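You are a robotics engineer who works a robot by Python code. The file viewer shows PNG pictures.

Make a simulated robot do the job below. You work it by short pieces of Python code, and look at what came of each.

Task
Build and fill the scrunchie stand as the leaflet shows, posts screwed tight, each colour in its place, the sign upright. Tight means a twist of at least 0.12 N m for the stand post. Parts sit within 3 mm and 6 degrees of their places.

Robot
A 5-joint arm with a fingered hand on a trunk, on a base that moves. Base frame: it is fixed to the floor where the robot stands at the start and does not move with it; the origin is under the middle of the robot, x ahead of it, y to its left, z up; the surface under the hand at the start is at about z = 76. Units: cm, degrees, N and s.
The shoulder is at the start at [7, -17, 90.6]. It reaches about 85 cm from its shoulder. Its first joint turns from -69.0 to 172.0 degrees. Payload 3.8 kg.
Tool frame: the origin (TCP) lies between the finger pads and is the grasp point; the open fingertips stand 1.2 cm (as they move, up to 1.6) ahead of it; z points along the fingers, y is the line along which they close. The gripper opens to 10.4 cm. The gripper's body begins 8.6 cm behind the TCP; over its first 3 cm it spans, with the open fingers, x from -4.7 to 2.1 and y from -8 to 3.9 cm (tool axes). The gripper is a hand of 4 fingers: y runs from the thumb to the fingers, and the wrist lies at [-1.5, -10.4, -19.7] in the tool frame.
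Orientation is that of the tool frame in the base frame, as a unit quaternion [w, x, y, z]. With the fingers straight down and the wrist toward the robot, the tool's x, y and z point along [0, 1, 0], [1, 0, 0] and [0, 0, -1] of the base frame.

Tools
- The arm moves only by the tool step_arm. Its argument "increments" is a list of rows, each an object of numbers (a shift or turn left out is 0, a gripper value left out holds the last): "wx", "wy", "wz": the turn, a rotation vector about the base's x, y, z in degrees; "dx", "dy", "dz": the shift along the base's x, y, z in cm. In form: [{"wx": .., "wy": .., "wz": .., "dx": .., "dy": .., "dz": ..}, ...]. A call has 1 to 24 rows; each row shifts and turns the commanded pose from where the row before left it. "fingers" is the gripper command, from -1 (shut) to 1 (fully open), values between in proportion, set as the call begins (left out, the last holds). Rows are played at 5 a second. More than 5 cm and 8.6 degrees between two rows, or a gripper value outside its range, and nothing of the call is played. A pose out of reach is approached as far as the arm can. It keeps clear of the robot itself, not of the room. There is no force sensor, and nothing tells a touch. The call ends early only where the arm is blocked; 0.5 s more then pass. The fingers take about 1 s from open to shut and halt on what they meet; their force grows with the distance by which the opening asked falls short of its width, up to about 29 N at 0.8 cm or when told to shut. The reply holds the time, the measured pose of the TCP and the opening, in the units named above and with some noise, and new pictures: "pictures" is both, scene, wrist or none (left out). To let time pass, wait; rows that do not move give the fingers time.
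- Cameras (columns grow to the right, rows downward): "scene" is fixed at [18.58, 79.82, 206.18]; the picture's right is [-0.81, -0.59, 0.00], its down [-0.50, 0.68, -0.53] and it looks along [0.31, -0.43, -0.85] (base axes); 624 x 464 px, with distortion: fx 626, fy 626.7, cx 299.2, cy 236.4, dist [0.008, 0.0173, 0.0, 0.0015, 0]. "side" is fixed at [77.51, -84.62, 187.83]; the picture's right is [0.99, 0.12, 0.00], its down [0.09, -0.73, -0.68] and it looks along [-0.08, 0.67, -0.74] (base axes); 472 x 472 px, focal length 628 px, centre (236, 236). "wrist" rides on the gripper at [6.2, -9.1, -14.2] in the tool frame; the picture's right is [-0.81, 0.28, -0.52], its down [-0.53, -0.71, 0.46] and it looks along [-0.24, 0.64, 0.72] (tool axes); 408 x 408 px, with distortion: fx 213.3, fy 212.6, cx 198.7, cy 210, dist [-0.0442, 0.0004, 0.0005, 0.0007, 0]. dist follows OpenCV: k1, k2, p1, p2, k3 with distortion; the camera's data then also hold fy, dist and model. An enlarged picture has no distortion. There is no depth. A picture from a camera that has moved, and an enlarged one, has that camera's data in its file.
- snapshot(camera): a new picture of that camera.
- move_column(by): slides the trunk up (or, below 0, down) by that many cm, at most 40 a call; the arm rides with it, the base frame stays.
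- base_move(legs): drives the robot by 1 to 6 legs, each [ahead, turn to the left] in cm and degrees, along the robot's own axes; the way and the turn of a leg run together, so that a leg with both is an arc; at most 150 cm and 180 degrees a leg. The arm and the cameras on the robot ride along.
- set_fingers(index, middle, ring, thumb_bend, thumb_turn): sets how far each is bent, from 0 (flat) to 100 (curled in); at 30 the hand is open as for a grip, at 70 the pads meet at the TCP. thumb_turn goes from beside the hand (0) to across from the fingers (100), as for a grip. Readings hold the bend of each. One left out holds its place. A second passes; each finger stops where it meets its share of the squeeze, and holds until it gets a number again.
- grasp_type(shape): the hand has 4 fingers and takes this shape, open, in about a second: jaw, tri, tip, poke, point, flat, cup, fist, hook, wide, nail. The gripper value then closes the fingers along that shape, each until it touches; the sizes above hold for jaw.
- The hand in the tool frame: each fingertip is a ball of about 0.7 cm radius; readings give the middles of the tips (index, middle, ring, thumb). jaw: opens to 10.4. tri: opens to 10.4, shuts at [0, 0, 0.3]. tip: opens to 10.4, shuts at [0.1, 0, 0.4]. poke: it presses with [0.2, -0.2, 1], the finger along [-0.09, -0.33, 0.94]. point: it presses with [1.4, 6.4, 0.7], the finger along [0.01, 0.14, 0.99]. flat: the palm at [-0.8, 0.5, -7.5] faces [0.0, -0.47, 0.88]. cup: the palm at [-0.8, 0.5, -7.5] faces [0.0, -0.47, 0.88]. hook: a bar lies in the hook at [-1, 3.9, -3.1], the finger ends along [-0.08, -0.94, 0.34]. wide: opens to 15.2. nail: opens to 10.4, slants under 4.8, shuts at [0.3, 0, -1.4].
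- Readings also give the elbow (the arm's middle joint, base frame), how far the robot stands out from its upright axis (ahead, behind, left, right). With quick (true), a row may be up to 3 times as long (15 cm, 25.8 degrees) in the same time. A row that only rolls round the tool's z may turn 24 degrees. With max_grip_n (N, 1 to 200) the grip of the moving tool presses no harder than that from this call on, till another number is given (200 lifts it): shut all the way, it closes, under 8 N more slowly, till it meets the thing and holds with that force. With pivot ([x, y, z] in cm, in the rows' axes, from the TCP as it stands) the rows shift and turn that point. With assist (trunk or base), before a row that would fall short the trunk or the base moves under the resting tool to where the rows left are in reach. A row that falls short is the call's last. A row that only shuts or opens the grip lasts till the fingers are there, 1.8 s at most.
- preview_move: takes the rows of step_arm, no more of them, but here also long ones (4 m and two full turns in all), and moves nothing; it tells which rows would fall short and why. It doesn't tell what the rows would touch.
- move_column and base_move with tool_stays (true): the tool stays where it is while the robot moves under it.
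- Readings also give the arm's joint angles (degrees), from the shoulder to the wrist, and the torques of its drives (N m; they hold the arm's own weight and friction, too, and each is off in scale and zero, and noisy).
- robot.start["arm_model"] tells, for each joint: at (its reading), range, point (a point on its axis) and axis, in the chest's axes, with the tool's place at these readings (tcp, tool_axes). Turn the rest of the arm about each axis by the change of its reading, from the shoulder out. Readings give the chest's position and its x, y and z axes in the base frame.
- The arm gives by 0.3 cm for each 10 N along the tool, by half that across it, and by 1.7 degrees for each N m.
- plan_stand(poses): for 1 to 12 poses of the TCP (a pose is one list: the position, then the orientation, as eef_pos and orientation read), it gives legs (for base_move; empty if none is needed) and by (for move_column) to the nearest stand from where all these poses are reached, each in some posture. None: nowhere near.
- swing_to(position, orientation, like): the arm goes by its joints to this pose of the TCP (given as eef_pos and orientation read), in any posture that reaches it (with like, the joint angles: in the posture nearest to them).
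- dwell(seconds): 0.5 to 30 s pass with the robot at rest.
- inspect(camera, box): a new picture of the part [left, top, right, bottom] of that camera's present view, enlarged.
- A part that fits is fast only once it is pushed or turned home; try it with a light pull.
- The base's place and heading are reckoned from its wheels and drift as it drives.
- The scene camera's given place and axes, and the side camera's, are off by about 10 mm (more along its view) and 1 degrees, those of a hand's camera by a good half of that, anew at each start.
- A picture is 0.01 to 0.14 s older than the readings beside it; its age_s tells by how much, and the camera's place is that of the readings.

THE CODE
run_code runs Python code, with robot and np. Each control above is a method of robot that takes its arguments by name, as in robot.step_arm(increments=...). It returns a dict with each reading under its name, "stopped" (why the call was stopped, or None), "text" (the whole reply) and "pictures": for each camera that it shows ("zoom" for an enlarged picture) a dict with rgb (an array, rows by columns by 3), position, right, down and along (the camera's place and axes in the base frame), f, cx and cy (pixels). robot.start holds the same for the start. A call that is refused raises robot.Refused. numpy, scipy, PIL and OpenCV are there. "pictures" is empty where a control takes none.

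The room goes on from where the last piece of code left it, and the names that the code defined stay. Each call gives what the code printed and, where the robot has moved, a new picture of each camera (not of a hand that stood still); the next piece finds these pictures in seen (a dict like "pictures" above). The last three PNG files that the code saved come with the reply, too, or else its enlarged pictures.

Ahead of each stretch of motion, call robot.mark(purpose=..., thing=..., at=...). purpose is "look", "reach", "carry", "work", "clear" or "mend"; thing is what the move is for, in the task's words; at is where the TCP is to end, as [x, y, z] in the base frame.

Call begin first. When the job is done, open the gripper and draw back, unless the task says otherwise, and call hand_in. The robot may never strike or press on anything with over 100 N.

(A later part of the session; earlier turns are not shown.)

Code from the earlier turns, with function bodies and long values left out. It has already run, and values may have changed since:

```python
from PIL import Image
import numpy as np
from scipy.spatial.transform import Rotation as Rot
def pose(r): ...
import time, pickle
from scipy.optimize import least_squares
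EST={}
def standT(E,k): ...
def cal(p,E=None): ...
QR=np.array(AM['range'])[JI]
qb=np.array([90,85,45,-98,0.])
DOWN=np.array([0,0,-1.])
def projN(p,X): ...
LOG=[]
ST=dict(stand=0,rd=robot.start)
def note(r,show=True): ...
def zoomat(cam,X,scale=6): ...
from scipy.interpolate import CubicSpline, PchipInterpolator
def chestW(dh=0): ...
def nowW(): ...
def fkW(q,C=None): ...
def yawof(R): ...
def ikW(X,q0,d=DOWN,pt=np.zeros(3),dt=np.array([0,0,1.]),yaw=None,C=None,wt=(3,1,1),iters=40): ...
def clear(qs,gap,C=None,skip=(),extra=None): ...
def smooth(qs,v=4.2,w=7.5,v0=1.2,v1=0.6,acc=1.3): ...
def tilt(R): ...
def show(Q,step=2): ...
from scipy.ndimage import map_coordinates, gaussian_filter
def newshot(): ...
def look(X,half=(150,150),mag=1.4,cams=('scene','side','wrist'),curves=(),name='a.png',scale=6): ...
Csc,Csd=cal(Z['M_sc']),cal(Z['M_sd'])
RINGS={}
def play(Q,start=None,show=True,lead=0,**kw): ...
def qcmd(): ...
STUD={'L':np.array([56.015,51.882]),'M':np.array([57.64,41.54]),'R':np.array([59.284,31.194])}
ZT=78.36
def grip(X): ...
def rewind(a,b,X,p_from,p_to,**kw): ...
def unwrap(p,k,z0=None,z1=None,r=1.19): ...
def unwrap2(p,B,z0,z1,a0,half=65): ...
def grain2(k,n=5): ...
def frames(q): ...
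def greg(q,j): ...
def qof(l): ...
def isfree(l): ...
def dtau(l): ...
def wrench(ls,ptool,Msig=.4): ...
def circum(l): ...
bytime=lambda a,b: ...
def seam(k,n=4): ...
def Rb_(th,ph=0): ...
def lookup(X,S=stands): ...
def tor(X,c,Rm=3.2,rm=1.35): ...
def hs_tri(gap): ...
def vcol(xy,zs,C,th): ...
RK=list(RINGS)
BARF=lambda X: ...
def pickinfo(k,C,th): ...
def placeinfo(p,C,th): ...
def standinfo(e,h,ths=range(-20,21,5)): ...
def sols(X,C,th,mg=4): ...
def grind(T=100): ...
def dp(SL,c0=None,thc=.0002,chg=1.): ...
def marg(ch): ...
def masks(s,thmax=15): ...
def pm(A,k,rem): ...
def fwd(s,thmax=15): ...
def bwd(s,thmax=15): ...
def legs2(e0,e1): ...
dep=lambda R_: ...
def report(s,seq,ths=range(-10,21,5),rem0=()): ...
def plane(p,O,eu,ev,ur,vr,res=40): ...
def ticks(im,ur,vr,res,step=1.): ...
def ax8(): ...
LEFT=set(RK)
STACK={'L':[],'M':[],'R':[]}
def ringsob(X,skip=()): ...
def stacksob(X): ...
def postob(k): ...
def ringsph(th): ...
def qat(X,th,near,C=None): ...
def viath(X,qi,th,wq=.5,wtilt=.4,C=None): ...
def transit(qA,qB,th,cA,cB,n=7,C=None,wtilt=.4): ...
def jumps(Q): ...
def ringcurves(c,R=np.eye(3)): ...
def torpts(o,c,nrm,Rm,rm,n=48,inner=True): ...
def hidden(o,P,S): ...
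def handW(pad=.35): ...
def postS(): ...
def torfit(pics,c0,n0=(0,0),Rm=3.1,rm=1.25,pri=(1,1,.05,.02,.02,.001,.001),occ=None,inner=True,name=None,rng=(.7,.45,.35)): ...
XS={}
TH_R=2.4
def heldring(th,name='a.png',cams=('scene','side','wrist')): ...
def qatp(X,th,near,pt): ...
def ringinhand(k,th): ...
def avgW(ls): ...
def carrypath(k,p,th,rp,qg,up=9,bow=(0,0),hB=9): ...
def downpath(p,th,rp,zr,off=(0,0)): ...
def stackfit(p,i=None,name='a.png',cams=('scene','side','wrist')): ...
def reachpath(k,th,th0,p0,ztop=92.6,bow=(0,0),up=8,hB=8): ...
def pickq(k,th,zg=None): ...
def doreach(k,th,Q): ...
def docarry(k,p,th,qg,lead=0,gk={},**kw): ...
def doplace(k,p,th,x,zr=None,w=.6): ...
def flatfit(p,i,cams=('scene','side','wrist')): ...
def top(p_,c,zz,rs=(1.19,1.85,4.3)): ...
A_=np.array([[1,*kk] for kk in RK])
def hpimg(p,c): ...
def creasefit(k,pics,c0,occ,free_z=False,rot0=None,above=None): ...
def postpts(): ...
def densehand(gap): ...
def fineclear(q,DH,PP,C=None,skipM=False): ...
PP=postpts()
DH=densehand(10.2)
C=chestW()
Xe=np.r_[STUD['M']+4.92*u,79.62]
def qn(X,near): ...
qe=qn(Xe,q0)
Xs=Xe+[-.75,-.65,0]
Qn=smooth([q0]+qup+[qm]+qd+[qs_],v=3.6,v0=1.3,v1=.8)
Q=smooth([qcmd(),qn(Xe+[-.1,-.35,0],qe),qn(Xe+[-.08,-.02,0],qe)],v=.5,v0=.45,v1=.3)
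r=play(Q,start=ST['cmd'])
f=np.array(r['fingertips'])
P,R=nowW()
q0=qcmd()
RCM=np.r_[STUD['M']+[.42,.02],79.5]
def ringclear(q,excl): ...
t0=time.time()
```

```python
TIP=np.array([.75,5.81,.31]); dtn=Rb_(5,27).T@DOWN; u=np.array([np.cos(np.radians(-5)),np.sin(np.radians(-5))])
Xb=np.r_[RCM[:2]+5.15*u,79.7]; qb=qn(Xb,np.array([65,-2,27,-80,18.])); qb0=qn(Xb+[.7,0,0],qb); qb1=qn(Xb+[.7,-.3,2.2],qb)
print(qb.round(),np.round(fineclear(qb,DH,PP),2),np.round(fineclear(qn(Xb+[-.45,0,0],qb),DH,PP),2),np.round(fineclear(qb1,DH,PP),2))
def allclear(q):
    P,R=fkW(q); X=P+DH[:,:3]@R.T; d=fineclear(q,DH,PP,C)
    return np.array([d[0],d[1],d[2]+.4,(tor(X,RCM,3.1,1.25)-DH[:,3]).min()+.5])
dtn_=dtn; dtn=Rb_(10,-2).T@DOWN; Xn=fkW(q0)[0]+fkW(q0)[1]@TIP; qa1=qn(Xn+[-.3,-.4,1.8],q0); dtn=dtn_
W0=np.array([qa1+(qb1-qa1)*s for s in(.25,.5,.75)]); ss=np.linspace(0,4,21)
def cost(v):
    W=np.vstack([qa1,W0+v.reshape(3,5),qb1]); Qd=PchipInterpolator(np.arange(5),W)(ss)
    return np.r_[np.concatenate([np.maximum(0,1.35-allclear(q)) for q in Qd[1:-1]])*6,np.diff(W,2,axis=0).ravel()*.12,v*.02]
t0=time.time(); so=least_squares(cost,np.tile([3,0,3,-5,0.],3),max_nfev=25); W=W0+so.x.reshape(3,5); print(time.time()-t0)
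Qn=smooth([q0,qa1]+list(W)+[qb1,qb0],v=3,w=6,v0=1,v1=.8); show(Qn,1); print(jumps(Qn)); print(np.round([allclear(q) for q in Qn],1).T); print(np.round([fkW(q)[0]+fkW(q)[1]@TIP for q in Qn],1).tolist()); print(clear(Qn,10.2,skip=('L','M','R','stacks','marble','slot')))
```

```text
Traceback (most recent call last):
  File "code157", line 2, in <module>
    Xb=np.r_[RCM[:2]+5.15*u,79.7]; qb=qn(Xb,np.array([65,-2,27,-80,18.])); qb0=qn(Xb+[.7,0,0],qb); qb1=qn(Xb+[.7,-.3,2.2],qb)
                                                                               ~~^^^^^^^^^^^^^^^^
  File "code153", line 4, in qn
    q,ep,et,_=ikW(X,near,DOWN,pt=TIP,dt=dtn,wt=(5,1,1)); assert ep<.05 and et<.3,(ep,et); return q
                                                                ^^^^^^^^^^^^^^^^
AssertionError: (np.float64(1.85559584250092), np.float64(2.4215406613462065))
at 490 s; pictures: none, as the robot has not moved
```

```python
def tipq(X,qi,w=.04,ring=False):
    lo=QR[:,0]+5; lo[2]=22
    def f(q): P,R=fkW(q); a=allclear(q); return np.r_[(P+R@TIP-X)*20,np.maximum(0,1.35-(a if ring else a[:3]))*4,(q-qi)*w]
    return least_squares(f,np.clip(qi,lo+.1,QR[:,1]-5.1),bounds=(lo,QR[:,1]-5)).x
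u=np.array([np.cos(np.radians(-8)),np.sin(np.radians(-8))]); Xb=np.r_[RCM[:2]+5.15*u,79.7]
qb=tipq(Xb,np.array([62,-2,33,-80,18.])); qb0=tipq(Xb+[.6,0,0],qb,.15); qb1=tipq(Xb+[.5,-.4,2.2],qb0,.15); qb2=tipq(Xb+[-.42,0,0],qb,.15)
for q in(qb1,qb0,qb,qb2): print(q.round(1),allclear(q).round(2),round(tilt(fkW(q)[1])),round(yawof(fkW(q)[1])))
dtn_=dtn; dtn=Rb_(10,-2).T@DOWN; Xn=fkW(q0)[0]+fkW(q0)[1]@TIP; qa1=qn(Xn+[-.3,-.4,1.8],q0); dtn=dtn_
W0=np.array([qa1+(qb1-qa1)*s for s in(.25,.5,.75)]); ss=np.linspace(0,4,21)
def cost(v):
    W=np.vstack([qa1,W0+v.reshape(3,5),qb1]); Qd=PchipInterpolator(np.arange(5),W)(ss)
    return np.r_[np.concatenate([np.maximum(0,1.35-allclear(q)) for q in Qd[1:-1]])*6,np.diff(W,2,axis=0).ravel()*.12,v*.02]
t0=time.time(); so=least_squares(cost,np.tile([3,0,3,-5,0.],3),max_nfev=25); W=W0+so.x.reshape(3,5); print(time.time()-t0)
Qn=smooth([q0,qa1]+list(W)+[qb1,qb0],v=3,w=6,v0=1,v1=.8); show(Qn,1); print(jumps(Qn)); print(np.round([allclear(q) for q in Qn],1).T); print(np.round([fkW(q)[0]+fkW(q)[1]@TIP for q in Qn],1).tolist()); print(clear(Qn,10.2,skip=('L','M','R','stacks','marble','slot')))
```

```text
Traceback (most recent call last):
  File "code158", line 6, in <module>
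    qb=tipq(Xb,np.array([62,-2,33,-80,18.])); qb0=tipq(Xb+[.6,0,0],qb,.15); qb1=tipq(Xb+[.5,-.4,2.2],qb0,.15); qb2=tipq(Xb+[-.42,0,0],qb,.15)
  File "code158", line 4, in tipq
    return least_squares(f,np.clip(qi,lo+.1,QR[:,1]-5.1),bounds=(lo,QR[:,1]-5)).x
           ~~~~~~~~~~~~~^^^^^^^^^^^^^^^^^^^^^^^^^^^^^^^^^^^^^^^^^^^^^^^^^^^^^^^
  File "code158", line 3, in f
    def f(q): P,R=fkW(q); a=allclear(q); return np.r_[(P+R@TIP-X)*20,np.maximum(0,1.35-(a if ring else a[:3]))*4,(q-qi)*w]
                            ^^^^^^^^
NameError: name 'allclear' is not defined
at 490 s; pictures: none, as the robot has not moved
```

```python
def allclear(q):
    P,R=fkW(q); X=P+DH[:,:3]@R.T; d=fineclear(q,DH,PP,C)
    return np.array([d[0],d[1],d[2]+.4,(tor(X,RCM,3.1,1.25)-DH[:,3]).min()+.5])
qb=tipq(Xb,np.array([62,-2,33,-80,18.])); qb0=tipq(Xb+[.6,0,0],qb,.15); qb1=tipq(Xb+[.5,-.4,2.2],qb0,.15); qb2=tipq(Xb+[-.42,0,0],qb,.15)
for q in(qb1,qb0,qb,qb2): print(q.round(1),allclear(q).round(2),round(tilt(fkW(q)[1])),round(yawof(fkW(q)[1])))
dtn_=dtn; dtn=Rb_(10,-2).T@DOWN; Xn=fkW(q0)[0]+fkW(q0)[1]@TIP; qa1=qn(Xn+[-.3,-.4,1.8],q0); dtn=dtn_
W0=np.array([qa1+(qb1-qa1)*s for s in(.25,.5,.75)]); ss=np.linspace(0,4,21)
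def cost(v):
    W=np.vstack([qa1,W0+v.reshape(3,5),qb1]); Qd=PchipInterpolator(np.arange(5),W)(ss)
    return np.r_[np.concatenate([np.maximum(0,1.35-allclear(q)) for q in Qd[1:-1]])*6,np.diff(W,2,axis=0).ravel()*.12,v*.02]
t0=time.time(); so=least_squares(cost,np.tile([3,0,3,-5,0.],3),max_nfev=25); W=W0+so.x.reshape(3,5); print(time.time()-t0)
Qn=smooth([q0,qa1]+list(W)+[qb1,qb0],v=3,w=6,v0=1,v1=.8); show(Qn,1); print(jumps(Qn)); print(np.round([allclear(q) for q in Qn],1).T); print(np.round([fkW(q)[0]+fkW(q)[1]@TIP for q in Qn],1).tolist()); print(clear(Qn,10.2,skip=('L','M','R','stacks','marble','slot')))
```

```text
[ 66.2  -1.4  28.3 -83.1   6.7] [2.37 2.47 3.87 2.04] 26 33
[ 63.8  -1.6  28.5 -78.9   7. ] [2.26 1.6  1.69 1.17] 24 33
[ 64.   -1.9  28.2 -80.1   6.9] [2.49 1.33 1.64 0.57] 25 33
[ 64.2  -2.   28.1 -80.8   5.2] [2.5  1.27 1.62 0.16] 26 35
7.134708642959595
13 [[51.3, 31.8, 81.1, 10.4], [50.8, 31.8, 82.8, 9.4], [51.3, 32.5, 85.5, 9.1], [52.7, 33.3, 87.8, 8.5], [55.1, 33.6, 89.2, 6.8], [57.8, 33.8, 89.8, 5.0], [60.2, 35.0, 90.0, 5.7], [61.5, 35.8, 88.6, 9.9], [61.7, 36.1, 87.2, 15.2], [60.9, 35.9, 85.9, 20.8], [59.9, 35.7, 84.8, 25.7], [59.9, 36.3, 83.4, 24.4], [59.8, 36.3, 82.3, 23.9]]
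(array([ 6.4,  1.5, 13.2,  7.9,  0.9]), np.float64(18.8))
[[ 1.2  1.4  1.6  1.3  1.5  2.6  2.9  1.9  1.7  1.9  2.2  2.3  2.3]
 [ 1.1  1.1  1.1  2.7  4.2  5.1  5.6  4.9  4.3  3.4  2.5  1.8  1.6]
 [ 2.9  4.   6.4  9.3 10.1 10.7 11.1  9.7  7.8  5.8  4.   2.7  1.7]
 [ 1.3  2.5  4.3  6.5  8.1  8.7  8.9  7.7  6.1  4.2  2.2  1.5  1.2]]
[[56.0, 35.4, 81.1], [55.3, 35.4, 82.5], [55.8, 36.3, 85.1], [57.2, 37.1, 87.6], [59.6, 37.4, 89.0], [62.3, 37.6, 89.5], [64.6, 38.8, 89.3], [65.8, 39.5, 87.4], [65.9, 39.7, 85.4], [65.0, 39.5, 83.6], [63.8, 39.1, 82.0], [63.9, 39.7, 80.8], [63.8, 39.7, 79.7]]
{'table': (2.7, 12, 4)}
at 490 s; pictures: none, as the robot has not moved
```

```python
robot.mark(purpose='mend',thing='green scrunchie (centre it on the post)',at=fkW(qb2)[0].round(1).tolist())
qb15=tipq(Xb+[-.25,0,0],qb,.15)
Qp=np.vstack([Qn,smooth([qb0,qb,qb15],v=.5,v0=.45,v1=.3)]); r=play(Qp,start=ST['cmd']); newshot(); f=np.array(r['fingertips']); P,R=nowW(); print(f[0],(P+R@f[0]).round(2),Xb.round(2))
pcs=flatfit('M',0); x=stackfit('M')
```

```text
t 493.3 gap 10.17 q [ 65.4  -1.9  25.6 -79.4   5.7] tq [20.36 -1.41  5.27  0.14  0.1 ] err [ 0.05  0.03 -0.09] [-0.12  0.06  0.08] world [59.19 36.25 82.35] yaw 34.2
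[0.75 5.81 0.31] [63.   39.76 79.6 ] [63.21 39.73 79.7 ]
   scene [0.29 0.1 ] [3.   1.27] [145]
   side [ 0.53 -0.26] [3.04 1.22] [65]
   wrist [0.25 0.19] [3.03 1.22] [113]
M 0 ring off [ 0.39  0.12 -0.24] tilt [ 0.6 -0.3] [130, 61, 109]
at 493 s; pictures: scene, wrist, side, a.png
```

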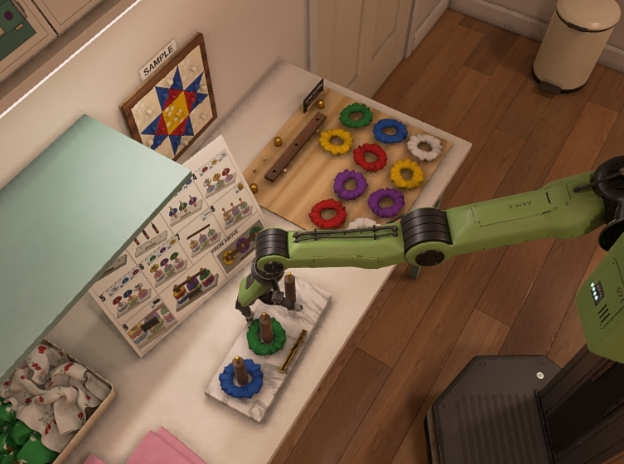

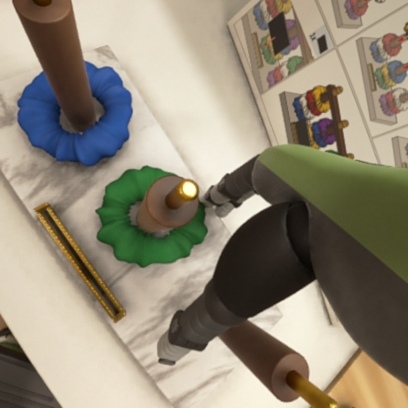

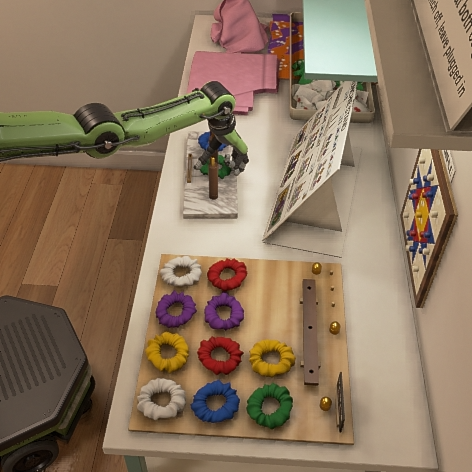

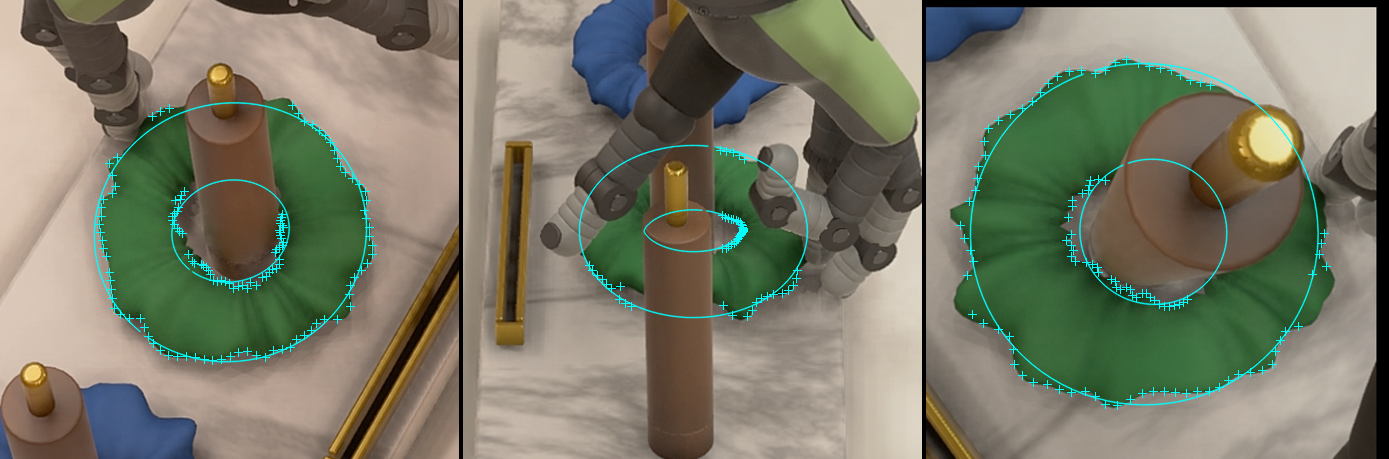

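```python
Xc=fkW(qb15)[0]+fkW(qb15)[1]@TIP; R_=fkW(qb15)[1]
qq=[ikW(Xc+np.array([-.3,-.16,0])*s,qb15,DOWN,pt=TIP,dt=R_.T@DOWN,wt=(5,1,1))[0] for s in(.5,1)]
r=play(np.array(qq),start=ST['cmd']); newshot(); P,R=nowW(); print((P+R@TIP).round(2))
pcs=flatfit('M',0); x=stackfit('M')
```

```text
t 494.3 gap 10.17 q [ 63.6  -2.   29.6 -81.5   5.2] tq [20.44 -0.82  4.84  0.15  0.04] err [0.04 0.03 0.02] [-0.04  0.09  0.14] world [58.9  36.07 82.46] yaw 34.6
[62.68 39.61 79.71]
   scene [0.01 0.14] [2.95 1.29] [145]
   side [ 0.3  -0.23] [3.05 1.24] [59]
   wrist [0.05 0.1 ] [3.1  1.23] [120]
M 0 ring off [ 0.15  0.07 -0.21] tilt [ 0.4 -0. ] [136, 56, 114]
at 494 s; pictures: scene, wrist, side, a.png
```

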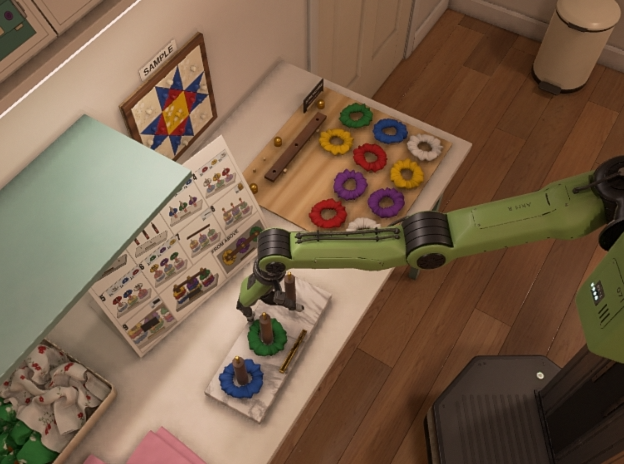

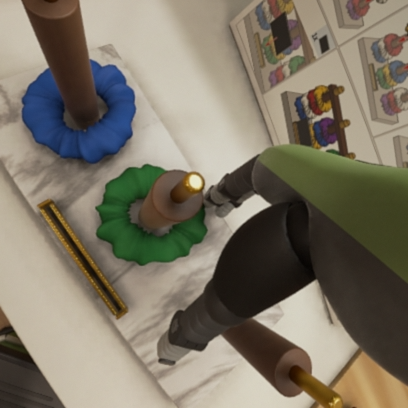

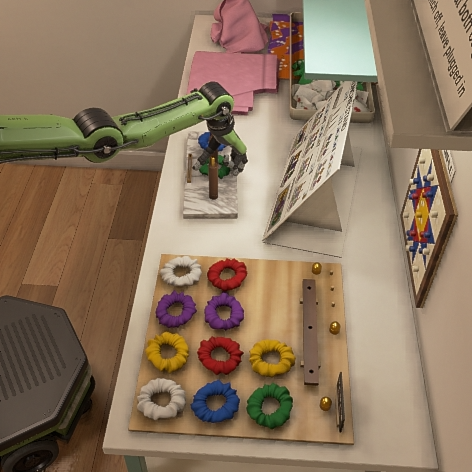

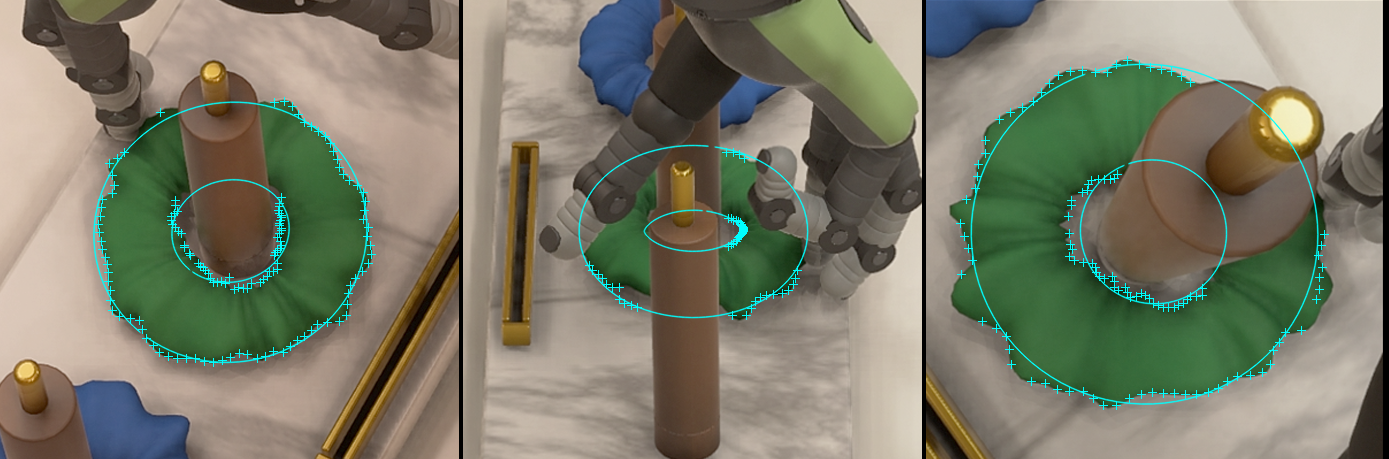

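```python
k=(1,1); th=0; ST['tgt']=k; qg=pickq(k,th)
qo=viath([62.8,34.5,93],Qn[7]+[0,3,5,-5,5],0,wtilt=.05); qa=qat([*RINGS[k]['c'],83],th,qg[2]); d=fkW(qa)[0]-fkW(qo)[0]
qs=[qcmd(),qb1,Qn[9],Qn[7],qo]+transit(qo,qa,0,np.array([0,0,4])+d*[.1,.2,0],np.array([0,0,8])-d*[.25,.15,0],wtilt=.3)+[qa]+qg[::-1]
Q=smooth(qs,v=4.4,w=8.2,v0=1.,v1=.6); show(Q,1); print(jumps(Q),clear(Q[4:],10.2,skip=('table',))); RCM=np.r_[STUD['M']+[.1,.1],79.5]; print(np.round([allclear(q) for q in Q[:10]],1).T)
```

```text
19 [[59.5, 36.1, 83.9, 25.7], [60.5, 35.9, 85.3, 23.2], [61.3, 36.0, 86.5, 17.1], [61.4, 35.8, 88.2, 10.5], [62.5, 34.8, 92.2, 9.0], [63.1, 31.8, 94.0, 5.3], [63.3, 28.9, 94.2, 8.2], [63.6, 25.2, 94.2, 9.9], [63.9, 21.3, 93.8, 10.4], [64.3, 17.2, 93.1, 9.9], [64.8, 13.0, 92.2, 8.4], [65.2, 8.9, 91.0, 6.4], [65.6, 4.9, 89.4, 4.9], [66.0, 1.0, 87.6, 2.9], [66.3, -2.4, 85.5, 1.0], [66.7, -4.7, 83.3, 0.1], [66.6, -4.8, 80.9, 0.0], [66.6, -4.8, 79.1, 0.0], [66.6, -4.8, 78.2, 0.0]]
(array([ 5.6,  4.4, 13.7,  4.9,  6.7]), np.float64(5.0)) {'R': (2.2, 0, 10), 'rings': (1.6, 13, 4), 'board': (0.3, 14, 0)}
[[ 2.5  2.   1.8  1.8  2.3  2.7  4.1  6.2  8.7 11.6]
 [ 1.9  3.   3.7  4.5  8.2  9.9 10.4 11.1 12.5 14.3]
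 [ 3.1  4.9  6.8  9.1 13.6 15.7 15.7 15.3 15.3 15.3]
 [ 1.5  3.5  5.3  7.4 11.9 14.7 16.1 18.3 20.8 22.9]]
at 494 s; pictures: none, as the robot has not moved
```

```python
def doreach(k,th,Q,F=10):
    robot.mark(purpose='reach',thing=RINGS[k]['col']+' scrunchie',at=[*RINGS[k]['c'].round(1).tolist(),78.3])
    r=play(Q,start=ST['cmd'],fingers=1.0); assert not r['stopped']; f=np.array(r['fingertips']); print(f[[0,1,3],1],r['bend'])
    assert np.linalg.norm(pose(r)[0]-ST['cmd'][0])<.4; n0=len(LOG)-1
    for i in range(2):
        r=note(robot.step_arm(increments=[{}],fingers=-1,max_grip_n=F+3*i),False); print('closed t',r['t'],r['finger_gap'],r['bend'],r['fingertips']); f=np.array(r['fingertips'])
        ok=f[:2,1].max()-f[3,1]<10.05
        if ok: break
    ST['cmdW']=avgW(LOG[n0:]); ST['rp']=ringinhand(k,th); print('in hand',ST['rp'].round(2)); assert ok and f[:2,1].min()-f[3,1]>9.0
doreach(k,th,Q); x,_=heldring(th)
```

```text
t 498.4 gap 10.17 q [ 17.8  36.2  85.5 -92.7  69.5] tq [10.06  9.26  4.57  0.22  0.02] err [ 0.01 -0.02 -0.04] [ 0.07  0.41 -0.03] world [66.57 -4.83 78.13] yaw -40.7
[ 5.81  5.9  -5.91] [30.0, 30.0, 95.0, 32.0, 97.0]
closed t 499.7 8.58 [38.0, 43.0, 95.0, 33.0, 98.0] [[0.81, 4.86, 0.4], [-0.85, 4.19, 0.37], [-2.48, -0.69, -5.48], [-0.01, -5.7, 0.23]]
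closed t 500.4 8.5 [41.0, 42.0, 98.0, 34.0, 98.0] [[0.81, 4.46, 0.48], [-0.89, 4.32, 0.38], [-2.5, -0.63, -5.94], [0.02, -5.13, 0.33]]
in hand [ 0.   -0.33  0.09]
ring [66.35 -4.76 77.86] tilt [2.3 5.8] [32, 45, 136] in hand [-0.1  -0.23  0.3 ] wrist only [-0.08 -0.4   0.12]
at 500 s; pictures: scene, wrist, side, a.png
```

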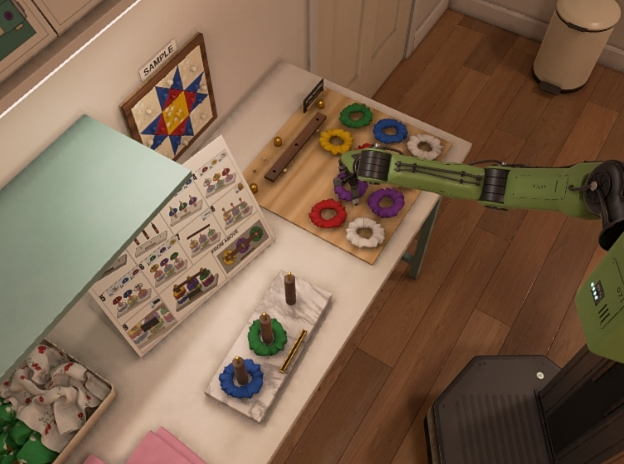

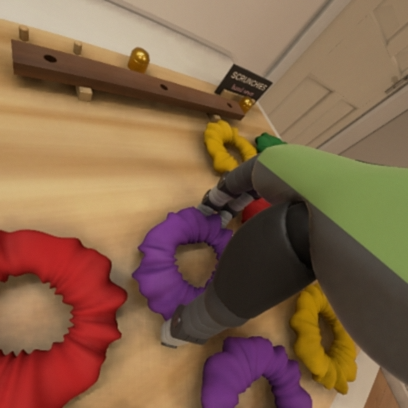

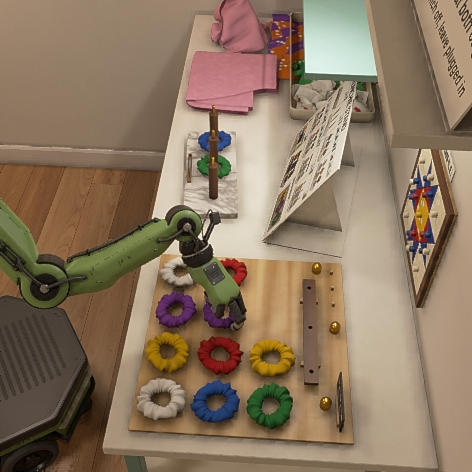

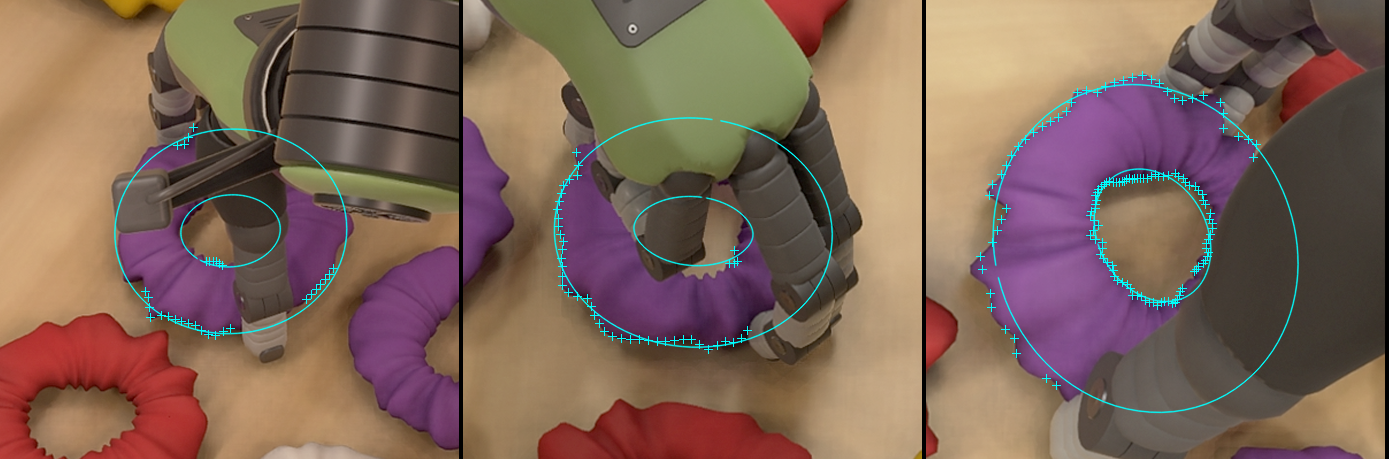

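```python
def cimg(p):
    L_=np.log(gaussian_filter(p['rgb'].astype(float),(1,1,0))+12); return np.dstack([L_-L_.mean(2,keepdims=True),.3*L_.mean(2)])
def edges(p,g,P,N,R_):
    s=np.arange(-R_,R_+.001,.0125); xy=projN(p,(P[:,None]+s[None,:,None]*N[:,None]).reshape(-1,3)).reshape(len(P),len(s),2)
    I=np.stack([map_coordinates(g[...,c],[xy[...,1],xy[...,0]],order=1,mode='nearest') for c in range(4)],-1); D=np.linalg.norm(np.gradient(I,axis=1),axis=2)
    j=(D*np.exp(-.5*(s/R_)**2)).argmax(1); h,w=g.shape[:2]; uv=xy[np.arange(len(j)),j]
    return s[j],(j>0)&(j<len(s)-1)&(uv[:,0]>3)&(uv[:,0]<w-3)&(uv[:,1]>3)&(uv[:,1]<h-3)&(D[np.arange(len(j)),j]>.004)
def wristT(c):
    """wrist zoom with its camera data in the tool frame"""
    newshot(); P,R=nowW(); p=cal(zoomat('wrist',P+R@c,2.5)); q=dict(p); q.update(position=R.T@(p['position']-P),right=R.T@p['right'],down=R.T@p['down'],along=R.T@p['along']); return q
def storeoutline(th):
    rp=ST['rp']; p=wristT(rp); n=nowW()[1].T@[0,0,1.]; P,N=torpts(p['position'],rp,n,3.07,1.22,200); s,ok=edges(p,cimg(p),P,N,.5)
    Pw,Rw=nowW(); H=handW(.3); H=np.c_[(H[:,:3]-Pw)@Rw,H[:,3]]; ok&=~hidden(p['position'],P,H[np.linalg.norm(H[:,:3]-p['position'],axis=1)>H[:,3]+2])
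    ST['outl']=(p,(P+s[:,None]*N)[ok],N[ok],rp.copy(),n)
def trackoutline():
    p0,P,N,rp,n=ST['outl']; p=wristT(rp); g=cimg(p); x=np.zeros(6); mv=lambda x:(P-rp)@Rot.from_rotvec(x[3:]).as_matrix().T+rp+x[:3]
    for R_ in(.45,.3,.18,.12):
        Pm=mv(x); s,ok=edges(p,g,Pm,N,R_); T=projN(p,Pm+s[:,None]*N); nn=projN(p,Pm+.1*N)-projN(p,Pm); nn/=np.linalg.norm(nn,axis=1)[:,None]
        x=least_squares(lambda x:np.r_[((projN(p,mv(x))-T)*nn).sum(1)[ok]/1.5,x/[.2,.2,.1,.05,.1,.02]],x,loss='cauchy').x
    print('moved in hand',x[:3].round(2),'turned',np.degrees(x[3:]).round(1),int(ok.sum()),'/',len(ok))
    Image.fromarray(np.dstack([p0['rgb'].mean(2),p['rgb'].mean(2),p['rgb'].mean(2)]).astype(np.uint8)).save('b.png')
    return rp+x[:3],Rot.from_rotvec(x[3:]).as_matrix()@n
def docarry(k,p,th,qg,lead=0,gk={},**kw):
    storeoutline(th); Q=carrypath(k,p,th,ST['rp'],qg,**kw)
    robot.mark(purpose='carry',thing=RINGS[k]['col']+' scrunchie',at=[*STUD[p].round(1).tolist(),max(83.9,ZT+TH_R*(len(STACK[p])+.5)+.3)])
    r=play(Q,start=ST['cmd'],lead=lead,**gk); print(r['bend'],r['fingertips']); LEFT.discard(k); ST['tgt']=None
    ST['rp'],ST['rn']=trackoutline()
    x,_=heldring(th); e=(nowW()[0]+nowW()[1]@ST['rp'])[:2]-STUD[p]; print('off: by camera',(x[:2]-STUD[p]).round(2),'by arm',e.round(2)); return x
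ST['rp']=np.array([-.04,-.33,.09]); x=docarry(k,'R',th,qg)
```

```text
{'rings': (2.9, 0, 25), 'board': (4.2, 0, 21), 'R': (1.9, 12, 27), 'M': (5.7, 12, 22)} (array([3. , 4.4, 5.3, 5.2, 7.8]), np.float64(5.0))
t 503.9 gap 8.5 q [ 42.4   2.4  91.2 -96.5   2.7] tq [15.92  0.95  5.2   0.53  0.16] err [ 0.04 -0.06 -0.2 ] [-0.01 -0.26  0.12] world [59.47 30.22 92.99] yaw 33.4
[41.0, 42.0, 100.0, 34.0, 99.0] [[0.93, 4.45, 0.5], [-0.89, 4.32, 0.38], [-2.53, -0.47, -6.48], [0.02, -5.13, 0.33]]
moved in hand [-0.06  0.    0.03] turned [-2.6  3.   9.7] 233 / 313
ring [59.33 29.95 92.95] tilt [-4.5  0.3] [135, 138, 120] in hand [-0.15 -0.26  0.04] wrist only [-0.13 -0.38  0.13]
off: by camera [ 0.16 -0.11] by arm [ 0.07 -0.1 ]
at 504 s; pictures: scene, wrist, side, b.png, a.png
```

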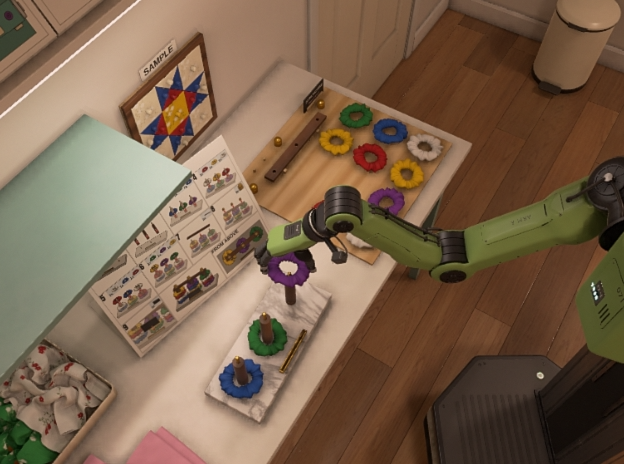

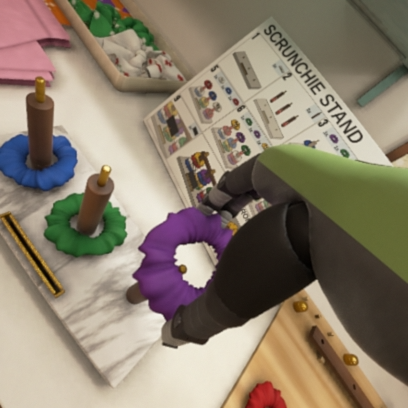

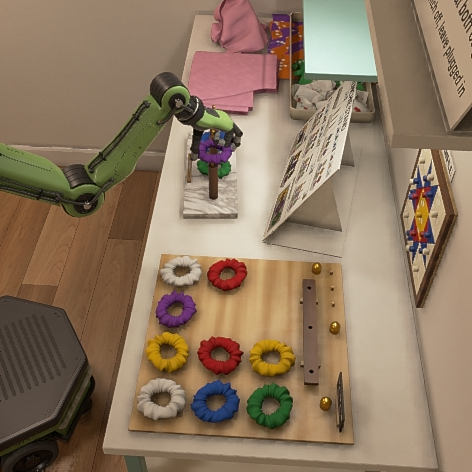

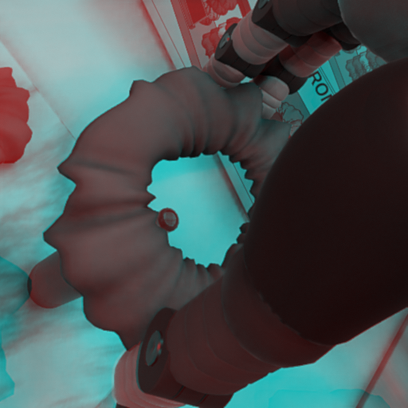

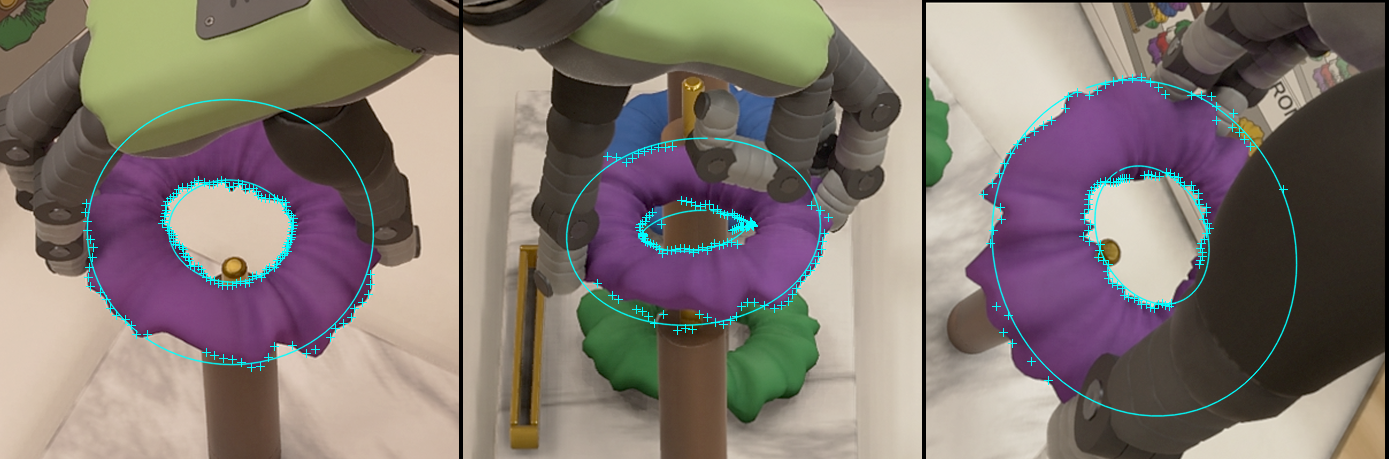

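```python
def trackoutline():
    p0,P,N,rp,n=ST['outl']; p=wristT(rp); g=cimg(p); x=np.zeros(6); mv=lambda x:(P-rp)@Rot.from_rotvec(x[3:]).as_matrix().T+rp+x[:3]
    for R_ in(.3,.2,.12,.1):
        Pm=mv(x); s,ok=edges(p,g,Pm,N,R_); T=projN(p,Pm+s[:,None]*N); nn=projN(p,Pm+.1*N)-projN(p,Pm); nn/=np.linalg.norm(nn,axis=1)[:,None]
        def f(x): e=((projN(p,mv(x))-T)*nn).sum(1)[ok]/1.; return np.r_[np.sign(e)*np.sqrt(np.log1p(e*e)),x/[.1,.1,.05,.015,.04,.01]]
        x=least_squares(f,x).x
    print('moved in hand',x[:3].round(2),'turned',np.degrees(x[3:]).round(1),int(ok.sum()),'/',len(ok))
    Image.fromarray(np.dstack([p0['rgb'].mean(2),p['rgb'].mean(2),p['rgb'].mean(2)]).astype(np.uint8)).save('b.png')
    return rp+x[:3],Rot.from_rotvec(x[3:]).as_matrix()@n
ST['rp'],ST['rn']=trackoutline(); print(ST['rp'],ST['rn'])
def doplace(k,p,th,x,zr=None,w=.5):
    P,R=nowW(); Rm,t=standT(EST,ST['stand']); Pc=Rm@ST['cmd'][0]+t; Pa=.7*P+.3*Pc
    rp=ST['rp']; e=x[:3]-(Pa+R@rp); e[2]*=.3; rp=rp+R.T@(w*np.clip(e,-.3,.3)); ST['rp']=rp
    zr=max(83.7,ZT+TH_R*(len(STACK[p])+.5)+.1) if zr is None else zr
    r=play(downpath(p,th,rp,zr,ST.get('off',np.zeros(2))),start=ST['cmd']); assert not r['stopped']
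    x2,_=heldring(th,name=None); P,R=nowW(); e=.6*((P+R@rp)[:2]-STUD[p])+.4*(x2[:2]-STUD[p]); print('at the bottom: arm',((P+R@rp)[:2]-STUD[p]).round(2),'camera',(x2[:2]-STUD[p]).round(2))
    if np.linalg.norm(e)>.17:
        q=qcmd(); X=fkW(q)[0]+fkW(q)[1]@rp; r=play(qatp(X-np.r_[e*.9,0],th,q,rp)[None],start=ST['cmd'])
    robot.mark(purpose='clear',thing=RINGS[k]['col']+' scrunchie',at=[*STUD[p].round(1).tolist(),93])
    r=note(robot.step_arm(increments=[{}],fingers=1.0),False); print('open t',r['t'],r['bend'],np.array(r['fingertips'])[[0,1,3],1]); STACK[p].append(RINGS[k]['col'])
    flatfit(p,len(STACK[p])-1); return stackfit(p)
ST['off']=np.array([-.07,0]); x=doplace(k,'R',th,x)
```

```text
moved in hand [-0.04  0.   -0.  ] turned [-1.1 -0.1  0.9] 307 / 313
[-0.077 -0.33   0.088] [-0.002 -0.023 -1.   ]
t 505.3 gap 8.53 q [ 34.1   2.1  85.3 -82.5   3.1] tq [15.44  0.35  5.67  0.65  0.06] err [ 0.05  0.08 -0.16] [ 0.06  0.1  -0.18] world [59.34 30.41 83.63] yaw 33.5
ring [59.16 29.99 83.58] tilt [-3.2  2.8] [107, 110, 91] in hand [-0.25 -0.37  0.05] wrist only [-0.02 -0.54  0.11]
at the bottom: arm [-0.02  0.08] camera [-0.01 -0.07]
open t 510.4 [30.0, 30.0, 95.0, 34.0, 97.0] [ 5.82  5.87 -5.9 ]
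   scene [ 0.03 -0.21] [3.07 1.26] [143]
   side [ 0.25 -0.32] [3.1  1.18] [139]
   wrist [-0.37 -0.15] [2.96 1.27] [104]
R 0 ring off [ 0.13 -0.24 -0.19] tilt [-2.4 -0.6] [146, 145, 101]
at 510 s; pictures: scene, wrist, side, b.png, a.png
```

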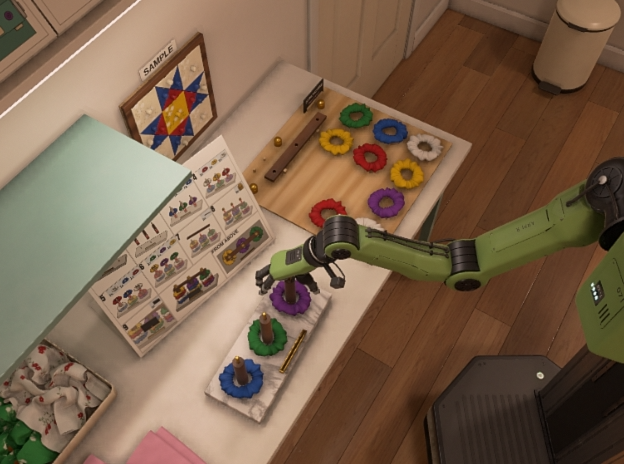

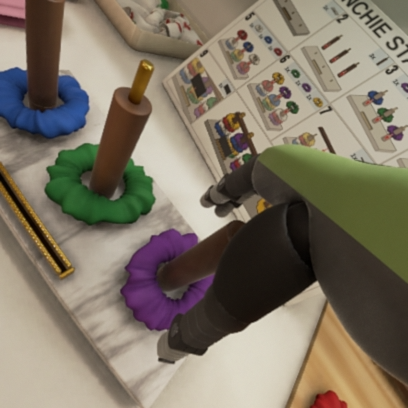

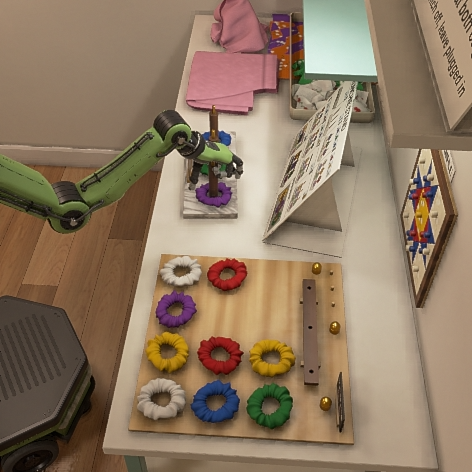

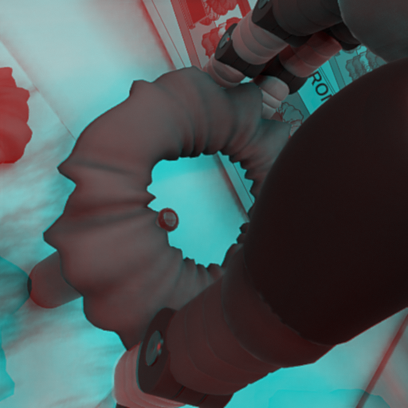

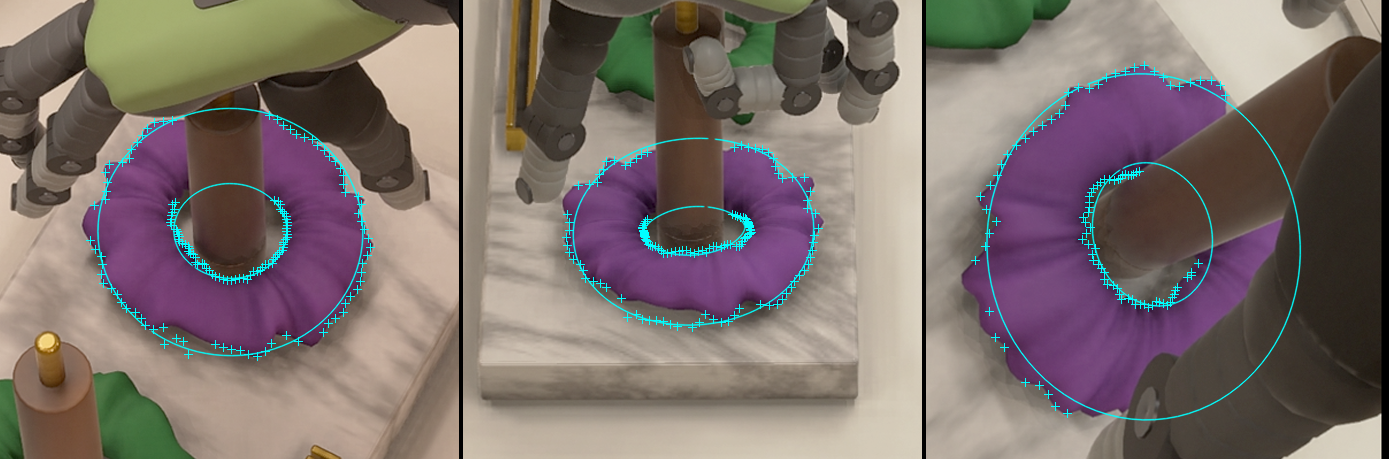

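```python
GRID={kk:np.array([1,*kk])@np.linalg.lstsq(A_,np.array([XS[k_][:2] for k_ in RK]),rcond=None)[0] for kk in RK}
print(np.round([XS[k_][:2]-GRID[k_] for k_ in RK],2).T)
def silh(p,c,occ=None,n=240,nrm=np.array([0,0,1.]),R_=.65):
    P,N=torpts(p['position'],c,nrm,3.07,1.22,n); s,ok=edges(p,cimg(p),P,N,R_)
    if occ is not None: ok&=~hidden(p['position'],P+s[:,None]*N,occ if p['cam']!='wrist' else occ[np.linalg.norm(occ[:,:3]-p['position'],axis=1)>occ[:,3]+2])
    d=P-1.22*N-c; return dict(ph=np.arctan2(d[:,1],d[:,0])[ok],N=N[ok],s=s[ok],out=(np.arange(2*n)<n)[ok])
KF,KG=np.arange(1,26),np.arange(1,12)
def basis(ph,nz,out):
    F=np.c_[np.ones(len(ph)),np.cos(ph[:,None]*KF),np.sin(ph[:,None]*KF)]; G_=np.c_[np.ones(len(ph)),np.cos(ph[:,None]*KG),np.sin(ph[:,None]*KG)]*nz[:,None]; o=out[:,None]
    return np.c_[F*o,F*~o,G_*o,G_*~o,G_,nz**2*out,nz**2*~out]
pf_=np.r_[.2,np.tile(.07/np.sqrt(1+(KF/9)**3),2)]; pg_=np.r_[.05,np.tile(.06/np.sqrt(1+(KG/5)**2),2)]; PRS=np.r_[pf_,pf_*.8,pg_*.7,pg_*.7,pg_,.3,.3]
SHAPE={}
for kk in RK:
    D=[silh(dict(p_,cam=c_),np.r_[GRID[kk],78.05]) for p_,c_ in((Csc,'scene'),(Csd,'side'))]; B=np.vstack([basis(d['ph'],d['N'][:,2],d['out']) for d in D]); s=np.concatenate([d['s'] for d in D]); w=np.ones(len(s))
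    for it in range(4):
        co_=np.linalg.solve(B.T@(B*w[:,None])/.15**2+np.diag(PRS**-2.),B.T@(w*s)/.15**2); e=s-B@co_; w=1/(1+(e/.12)**2)
    SHAPE[kk]=co_; print(kk,'raw',s.std().round(2),'res',(1.48*np.median(abs(e))).round(3),end='; ')
def shapefit(kk,pics,c0,occ,rot0,fixz=False,tiltfree=False):
    c=np.array(c0,float); rots=np.radians(rot0+np.arange(-30,30.1,1.))
    for it in range(2):
        D=[silh(p,c,occ) for p in pics]; ph,N,s,out=[np.concatenate([d[n] for d in D]) for n in('ph','N','s','out')]; best=None
        J=np.c_[N,-3.07*N[:,2]*np.cos(ph),-3.07*N[:,2]*np.sin(ph)]; pr=np.array([1,1,.002 if fixz else .5]+[.1 if tiltfree else .0005]*2)
        for r_ in rots:
            y=s-basis(ph-r_,N[:,2],out)@SHAPE[kk]; w=np.ones(len(y))
            for j in range(4): d=np.linalg.solve(J.T@(J*w[:,None])/.2**2+np.diag(pr**-2.),J.T@(w*y)/.2**2); e=y-J@d; w=1/(1+(e/.1)**2)
            sc=np.mean(np.log1p((e/.1)**2))
            if best is None or sc<best[0]: best=(sc,r_,d,1.48*np.median(abs(e)))
        c+=best[2][:3]; rots=best[1]+np.radians(np.arange(-2,2.1,.5))
    return (c-c0).round(2),np.degrees(best[2][3:]).round(1),round(np.degrees(best[1])),round(best[3],3),len(s)
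PUT={('L',0):((2,1),84),('M',0):((2,0),56),('R',0):((1,1),74)}
def measure(p,i,cams=('scene','side','wrist'),each=True,tiltfree=False):
    newshot(); kk,r0=PUT[p,i]; c0=np.r_[STUD[p],ZT+TH_R*(i+.5)]; occ=np.vstack([handW(),postS()]); pcs=[zoomat(c_,c0,6 if c_!='wrist' else 3) for c_ in cams]; pcs=[cal(p_) for p_ in pcs if p_ is not None]
    a=shapefit(kk,pcs,c0,occ,r0,tiltfree=tiltfree); print(p,i,RINGS[kk]['col'],'all',a)
    if each:
        for pc in pcs: print('     ',pc['cam'],shapefit(kk,[pc],c0+[0,0,a[0][2]],occ,a[2],True))
    return a[0]
print()
for p in 'RML': measure(p,0)
```

```text
[[ 0.06 -0.   -0.12  0.02 -0.02  0.02  0.03  0.06 -0.03  0.04 -0.04 -0.01]
 [ 0.04 -0.02 -0.08 -0.02 -0.02  0.11  0.03  0.05 -0.03 -0.04  0.01 -0.02]]
(0, 0) raw 0.2 res 0.042; (0, 1) raw 0.2 res 0.039; (0, 2) raw 0.23 res 0.044; (0, 3) raw 0.2 res 0.045; (1, 0) raw 0.2 res 0.044; (1, 1) raw 0.21 res 0.049; (1, 2) raw 0.2 res 0.049; (1, 3) raw 0.2 res 0.044; (2, 0) raw 0.21 res 0.042; (2, 1) raw 0.2 res 0.042; (2, 2) raw 0.19 res 0.045; (2, 3) raw 0.21 res 0.045; 
R 0 purple all (array([ 0.11, -0.24, -0.14]), array([-0., -0.]), 78, np.float64(0.144), 1018)
      scene (array([ 0.15, -0.31,  0.  ]), array([-0., -0.]), 80, np.float64(0.114), 375)
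      side (array([ 0.18, -0.2 ,  0.  ]), array([0., 0.]), 83, np.float64(0.123), 383)
      wrist (array([-0.08, -0.19,  0.  ]), array([-0., -0.]), 75, np.float64(0.096), 269)
M 0 green all (array([ 0.04,  0.05, -0.04]), array([-0., -0.]), 58, np.float64(0.103), 803)
      scene (array([0.13, 0.02, 0.  ]), array([-0.,  0.]), 59, np.float64(0.075), 373)
      side (array([ 0.3 , -0.01,  0.  ]), array([-0., -0.]), 53, np.float64(0.092), 50)
      wrist (array([-0.07,  0.03,  0.  ]), array([0., 0.]), 58, np.float64(0.059), 372)
L 0 blue all (array([-0.03,  0.14, -0.16]), array([-0.,  0.]), 85, np.float64(0.12), 747)
      scene (array([0.01, 0.13, 0.  ]), array([-0., -0.]), 86, np.float64(0.129), 380)
      side (array([ 0.27,  0.06, -0.  ]), array([-0.,  0.]), 81, np.float64(0.061), 45)
      wrist (array([-0.08,  0.14, -0.  ]), array([0., 0.]), 86, np.float64(0.086), 324)
at 510 s; pictures: 883_zoom.png, 884_zoom.png, 885_zoom.png
```

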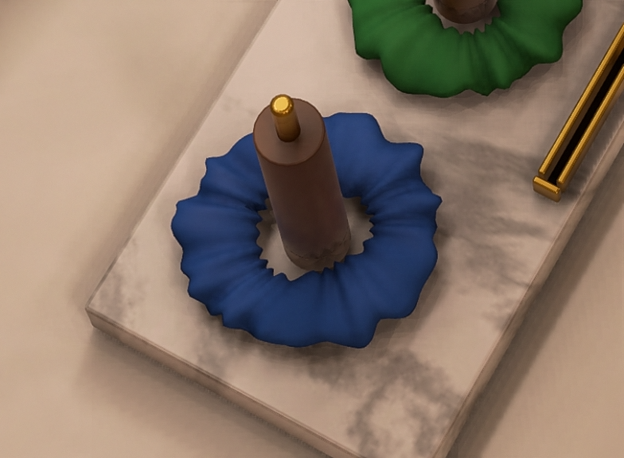

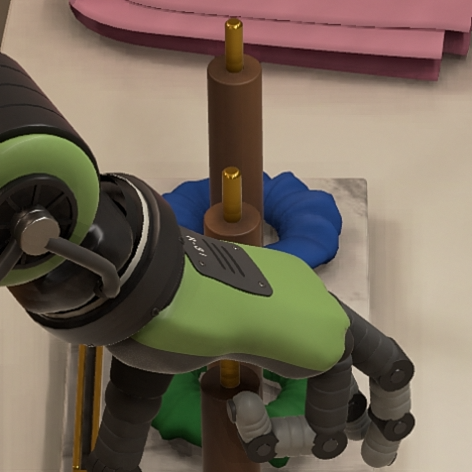

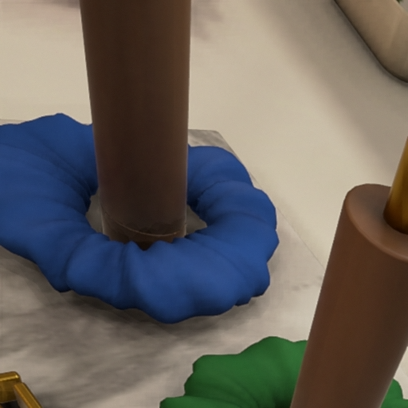

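```python
def nudge_plan(p,i,off,al,th=0,ph=0,back=.55,r0=5.0):
    global RCM,dtn,TIP,C
    C=chestW(); TIP=np.array(ST['rd']['fingertips'][0]); dtn=Rb_(th,ph).T@DOWN; zc=ZT+TH_R*(i+.5)-.05; RCM=np.r_[STUD[p]+off,zc]
    u=np.array([np.cos(np.radians(al)),np.sin(np.radians(al)),0]); Xb=RCM+r0*u+[0,0,.1]; qb=qn(Xb,qcmd()); return Xb,u,qb,qn(Xb+back*u,qb),qn(Xb+(back+.3)*u+[0,0,2.3],qb)
Xb,u,qb,qb0,qb1=nudge_plan('R',0,np.array([.16,-.25]),-57); q0=qcmd(); P0,R0=fkW(q0)
qa1=qat(P0-R0[:,0]*2.2+[0,0,.5],0,q0); qa2=qat(P0-R0[:,0]*4.9-R0[:,1]*1.8+[0,0,.2],0,q0)
Qn=smooth([q0,qa1,qa2,qb1,qb0],v=3,w=6,v0=1,v1=.8); show(Qn,1); print(np.round([allclear(q) for q in Qn],1).T,allclear(qb).round(2),clear(Qn,10.2,skip=('L','M','R','stacks','marble','slot')))
```

```text
6 [[60.2, 29.0, 84.1, 0.1], [60.8, 26.5, 84.3, 0.0], [59.6, 23.9, 83.7, 0.4], [57.9, 22.2, 82.7, 0.5], [57.3, 21.8, 81.1, 0.2], [57.4, 22.0, 79.9, 0.0]]
[[ 1.9  3.3  3.4  3.8  3.8  3.6]
 [-0.3  1.4  3.1  3.6  3.6  3.4]
 [ 5.8  6.   5.4  4.5  2.7  1.6]
 [ 3.6  4.   3.4  2.6  1.5  1.1]] [3.04 2.87 1.63 0.51] {'table': (2.7, 5, 0)}
at 510 s; pictures: none, as the robot has not moved
```

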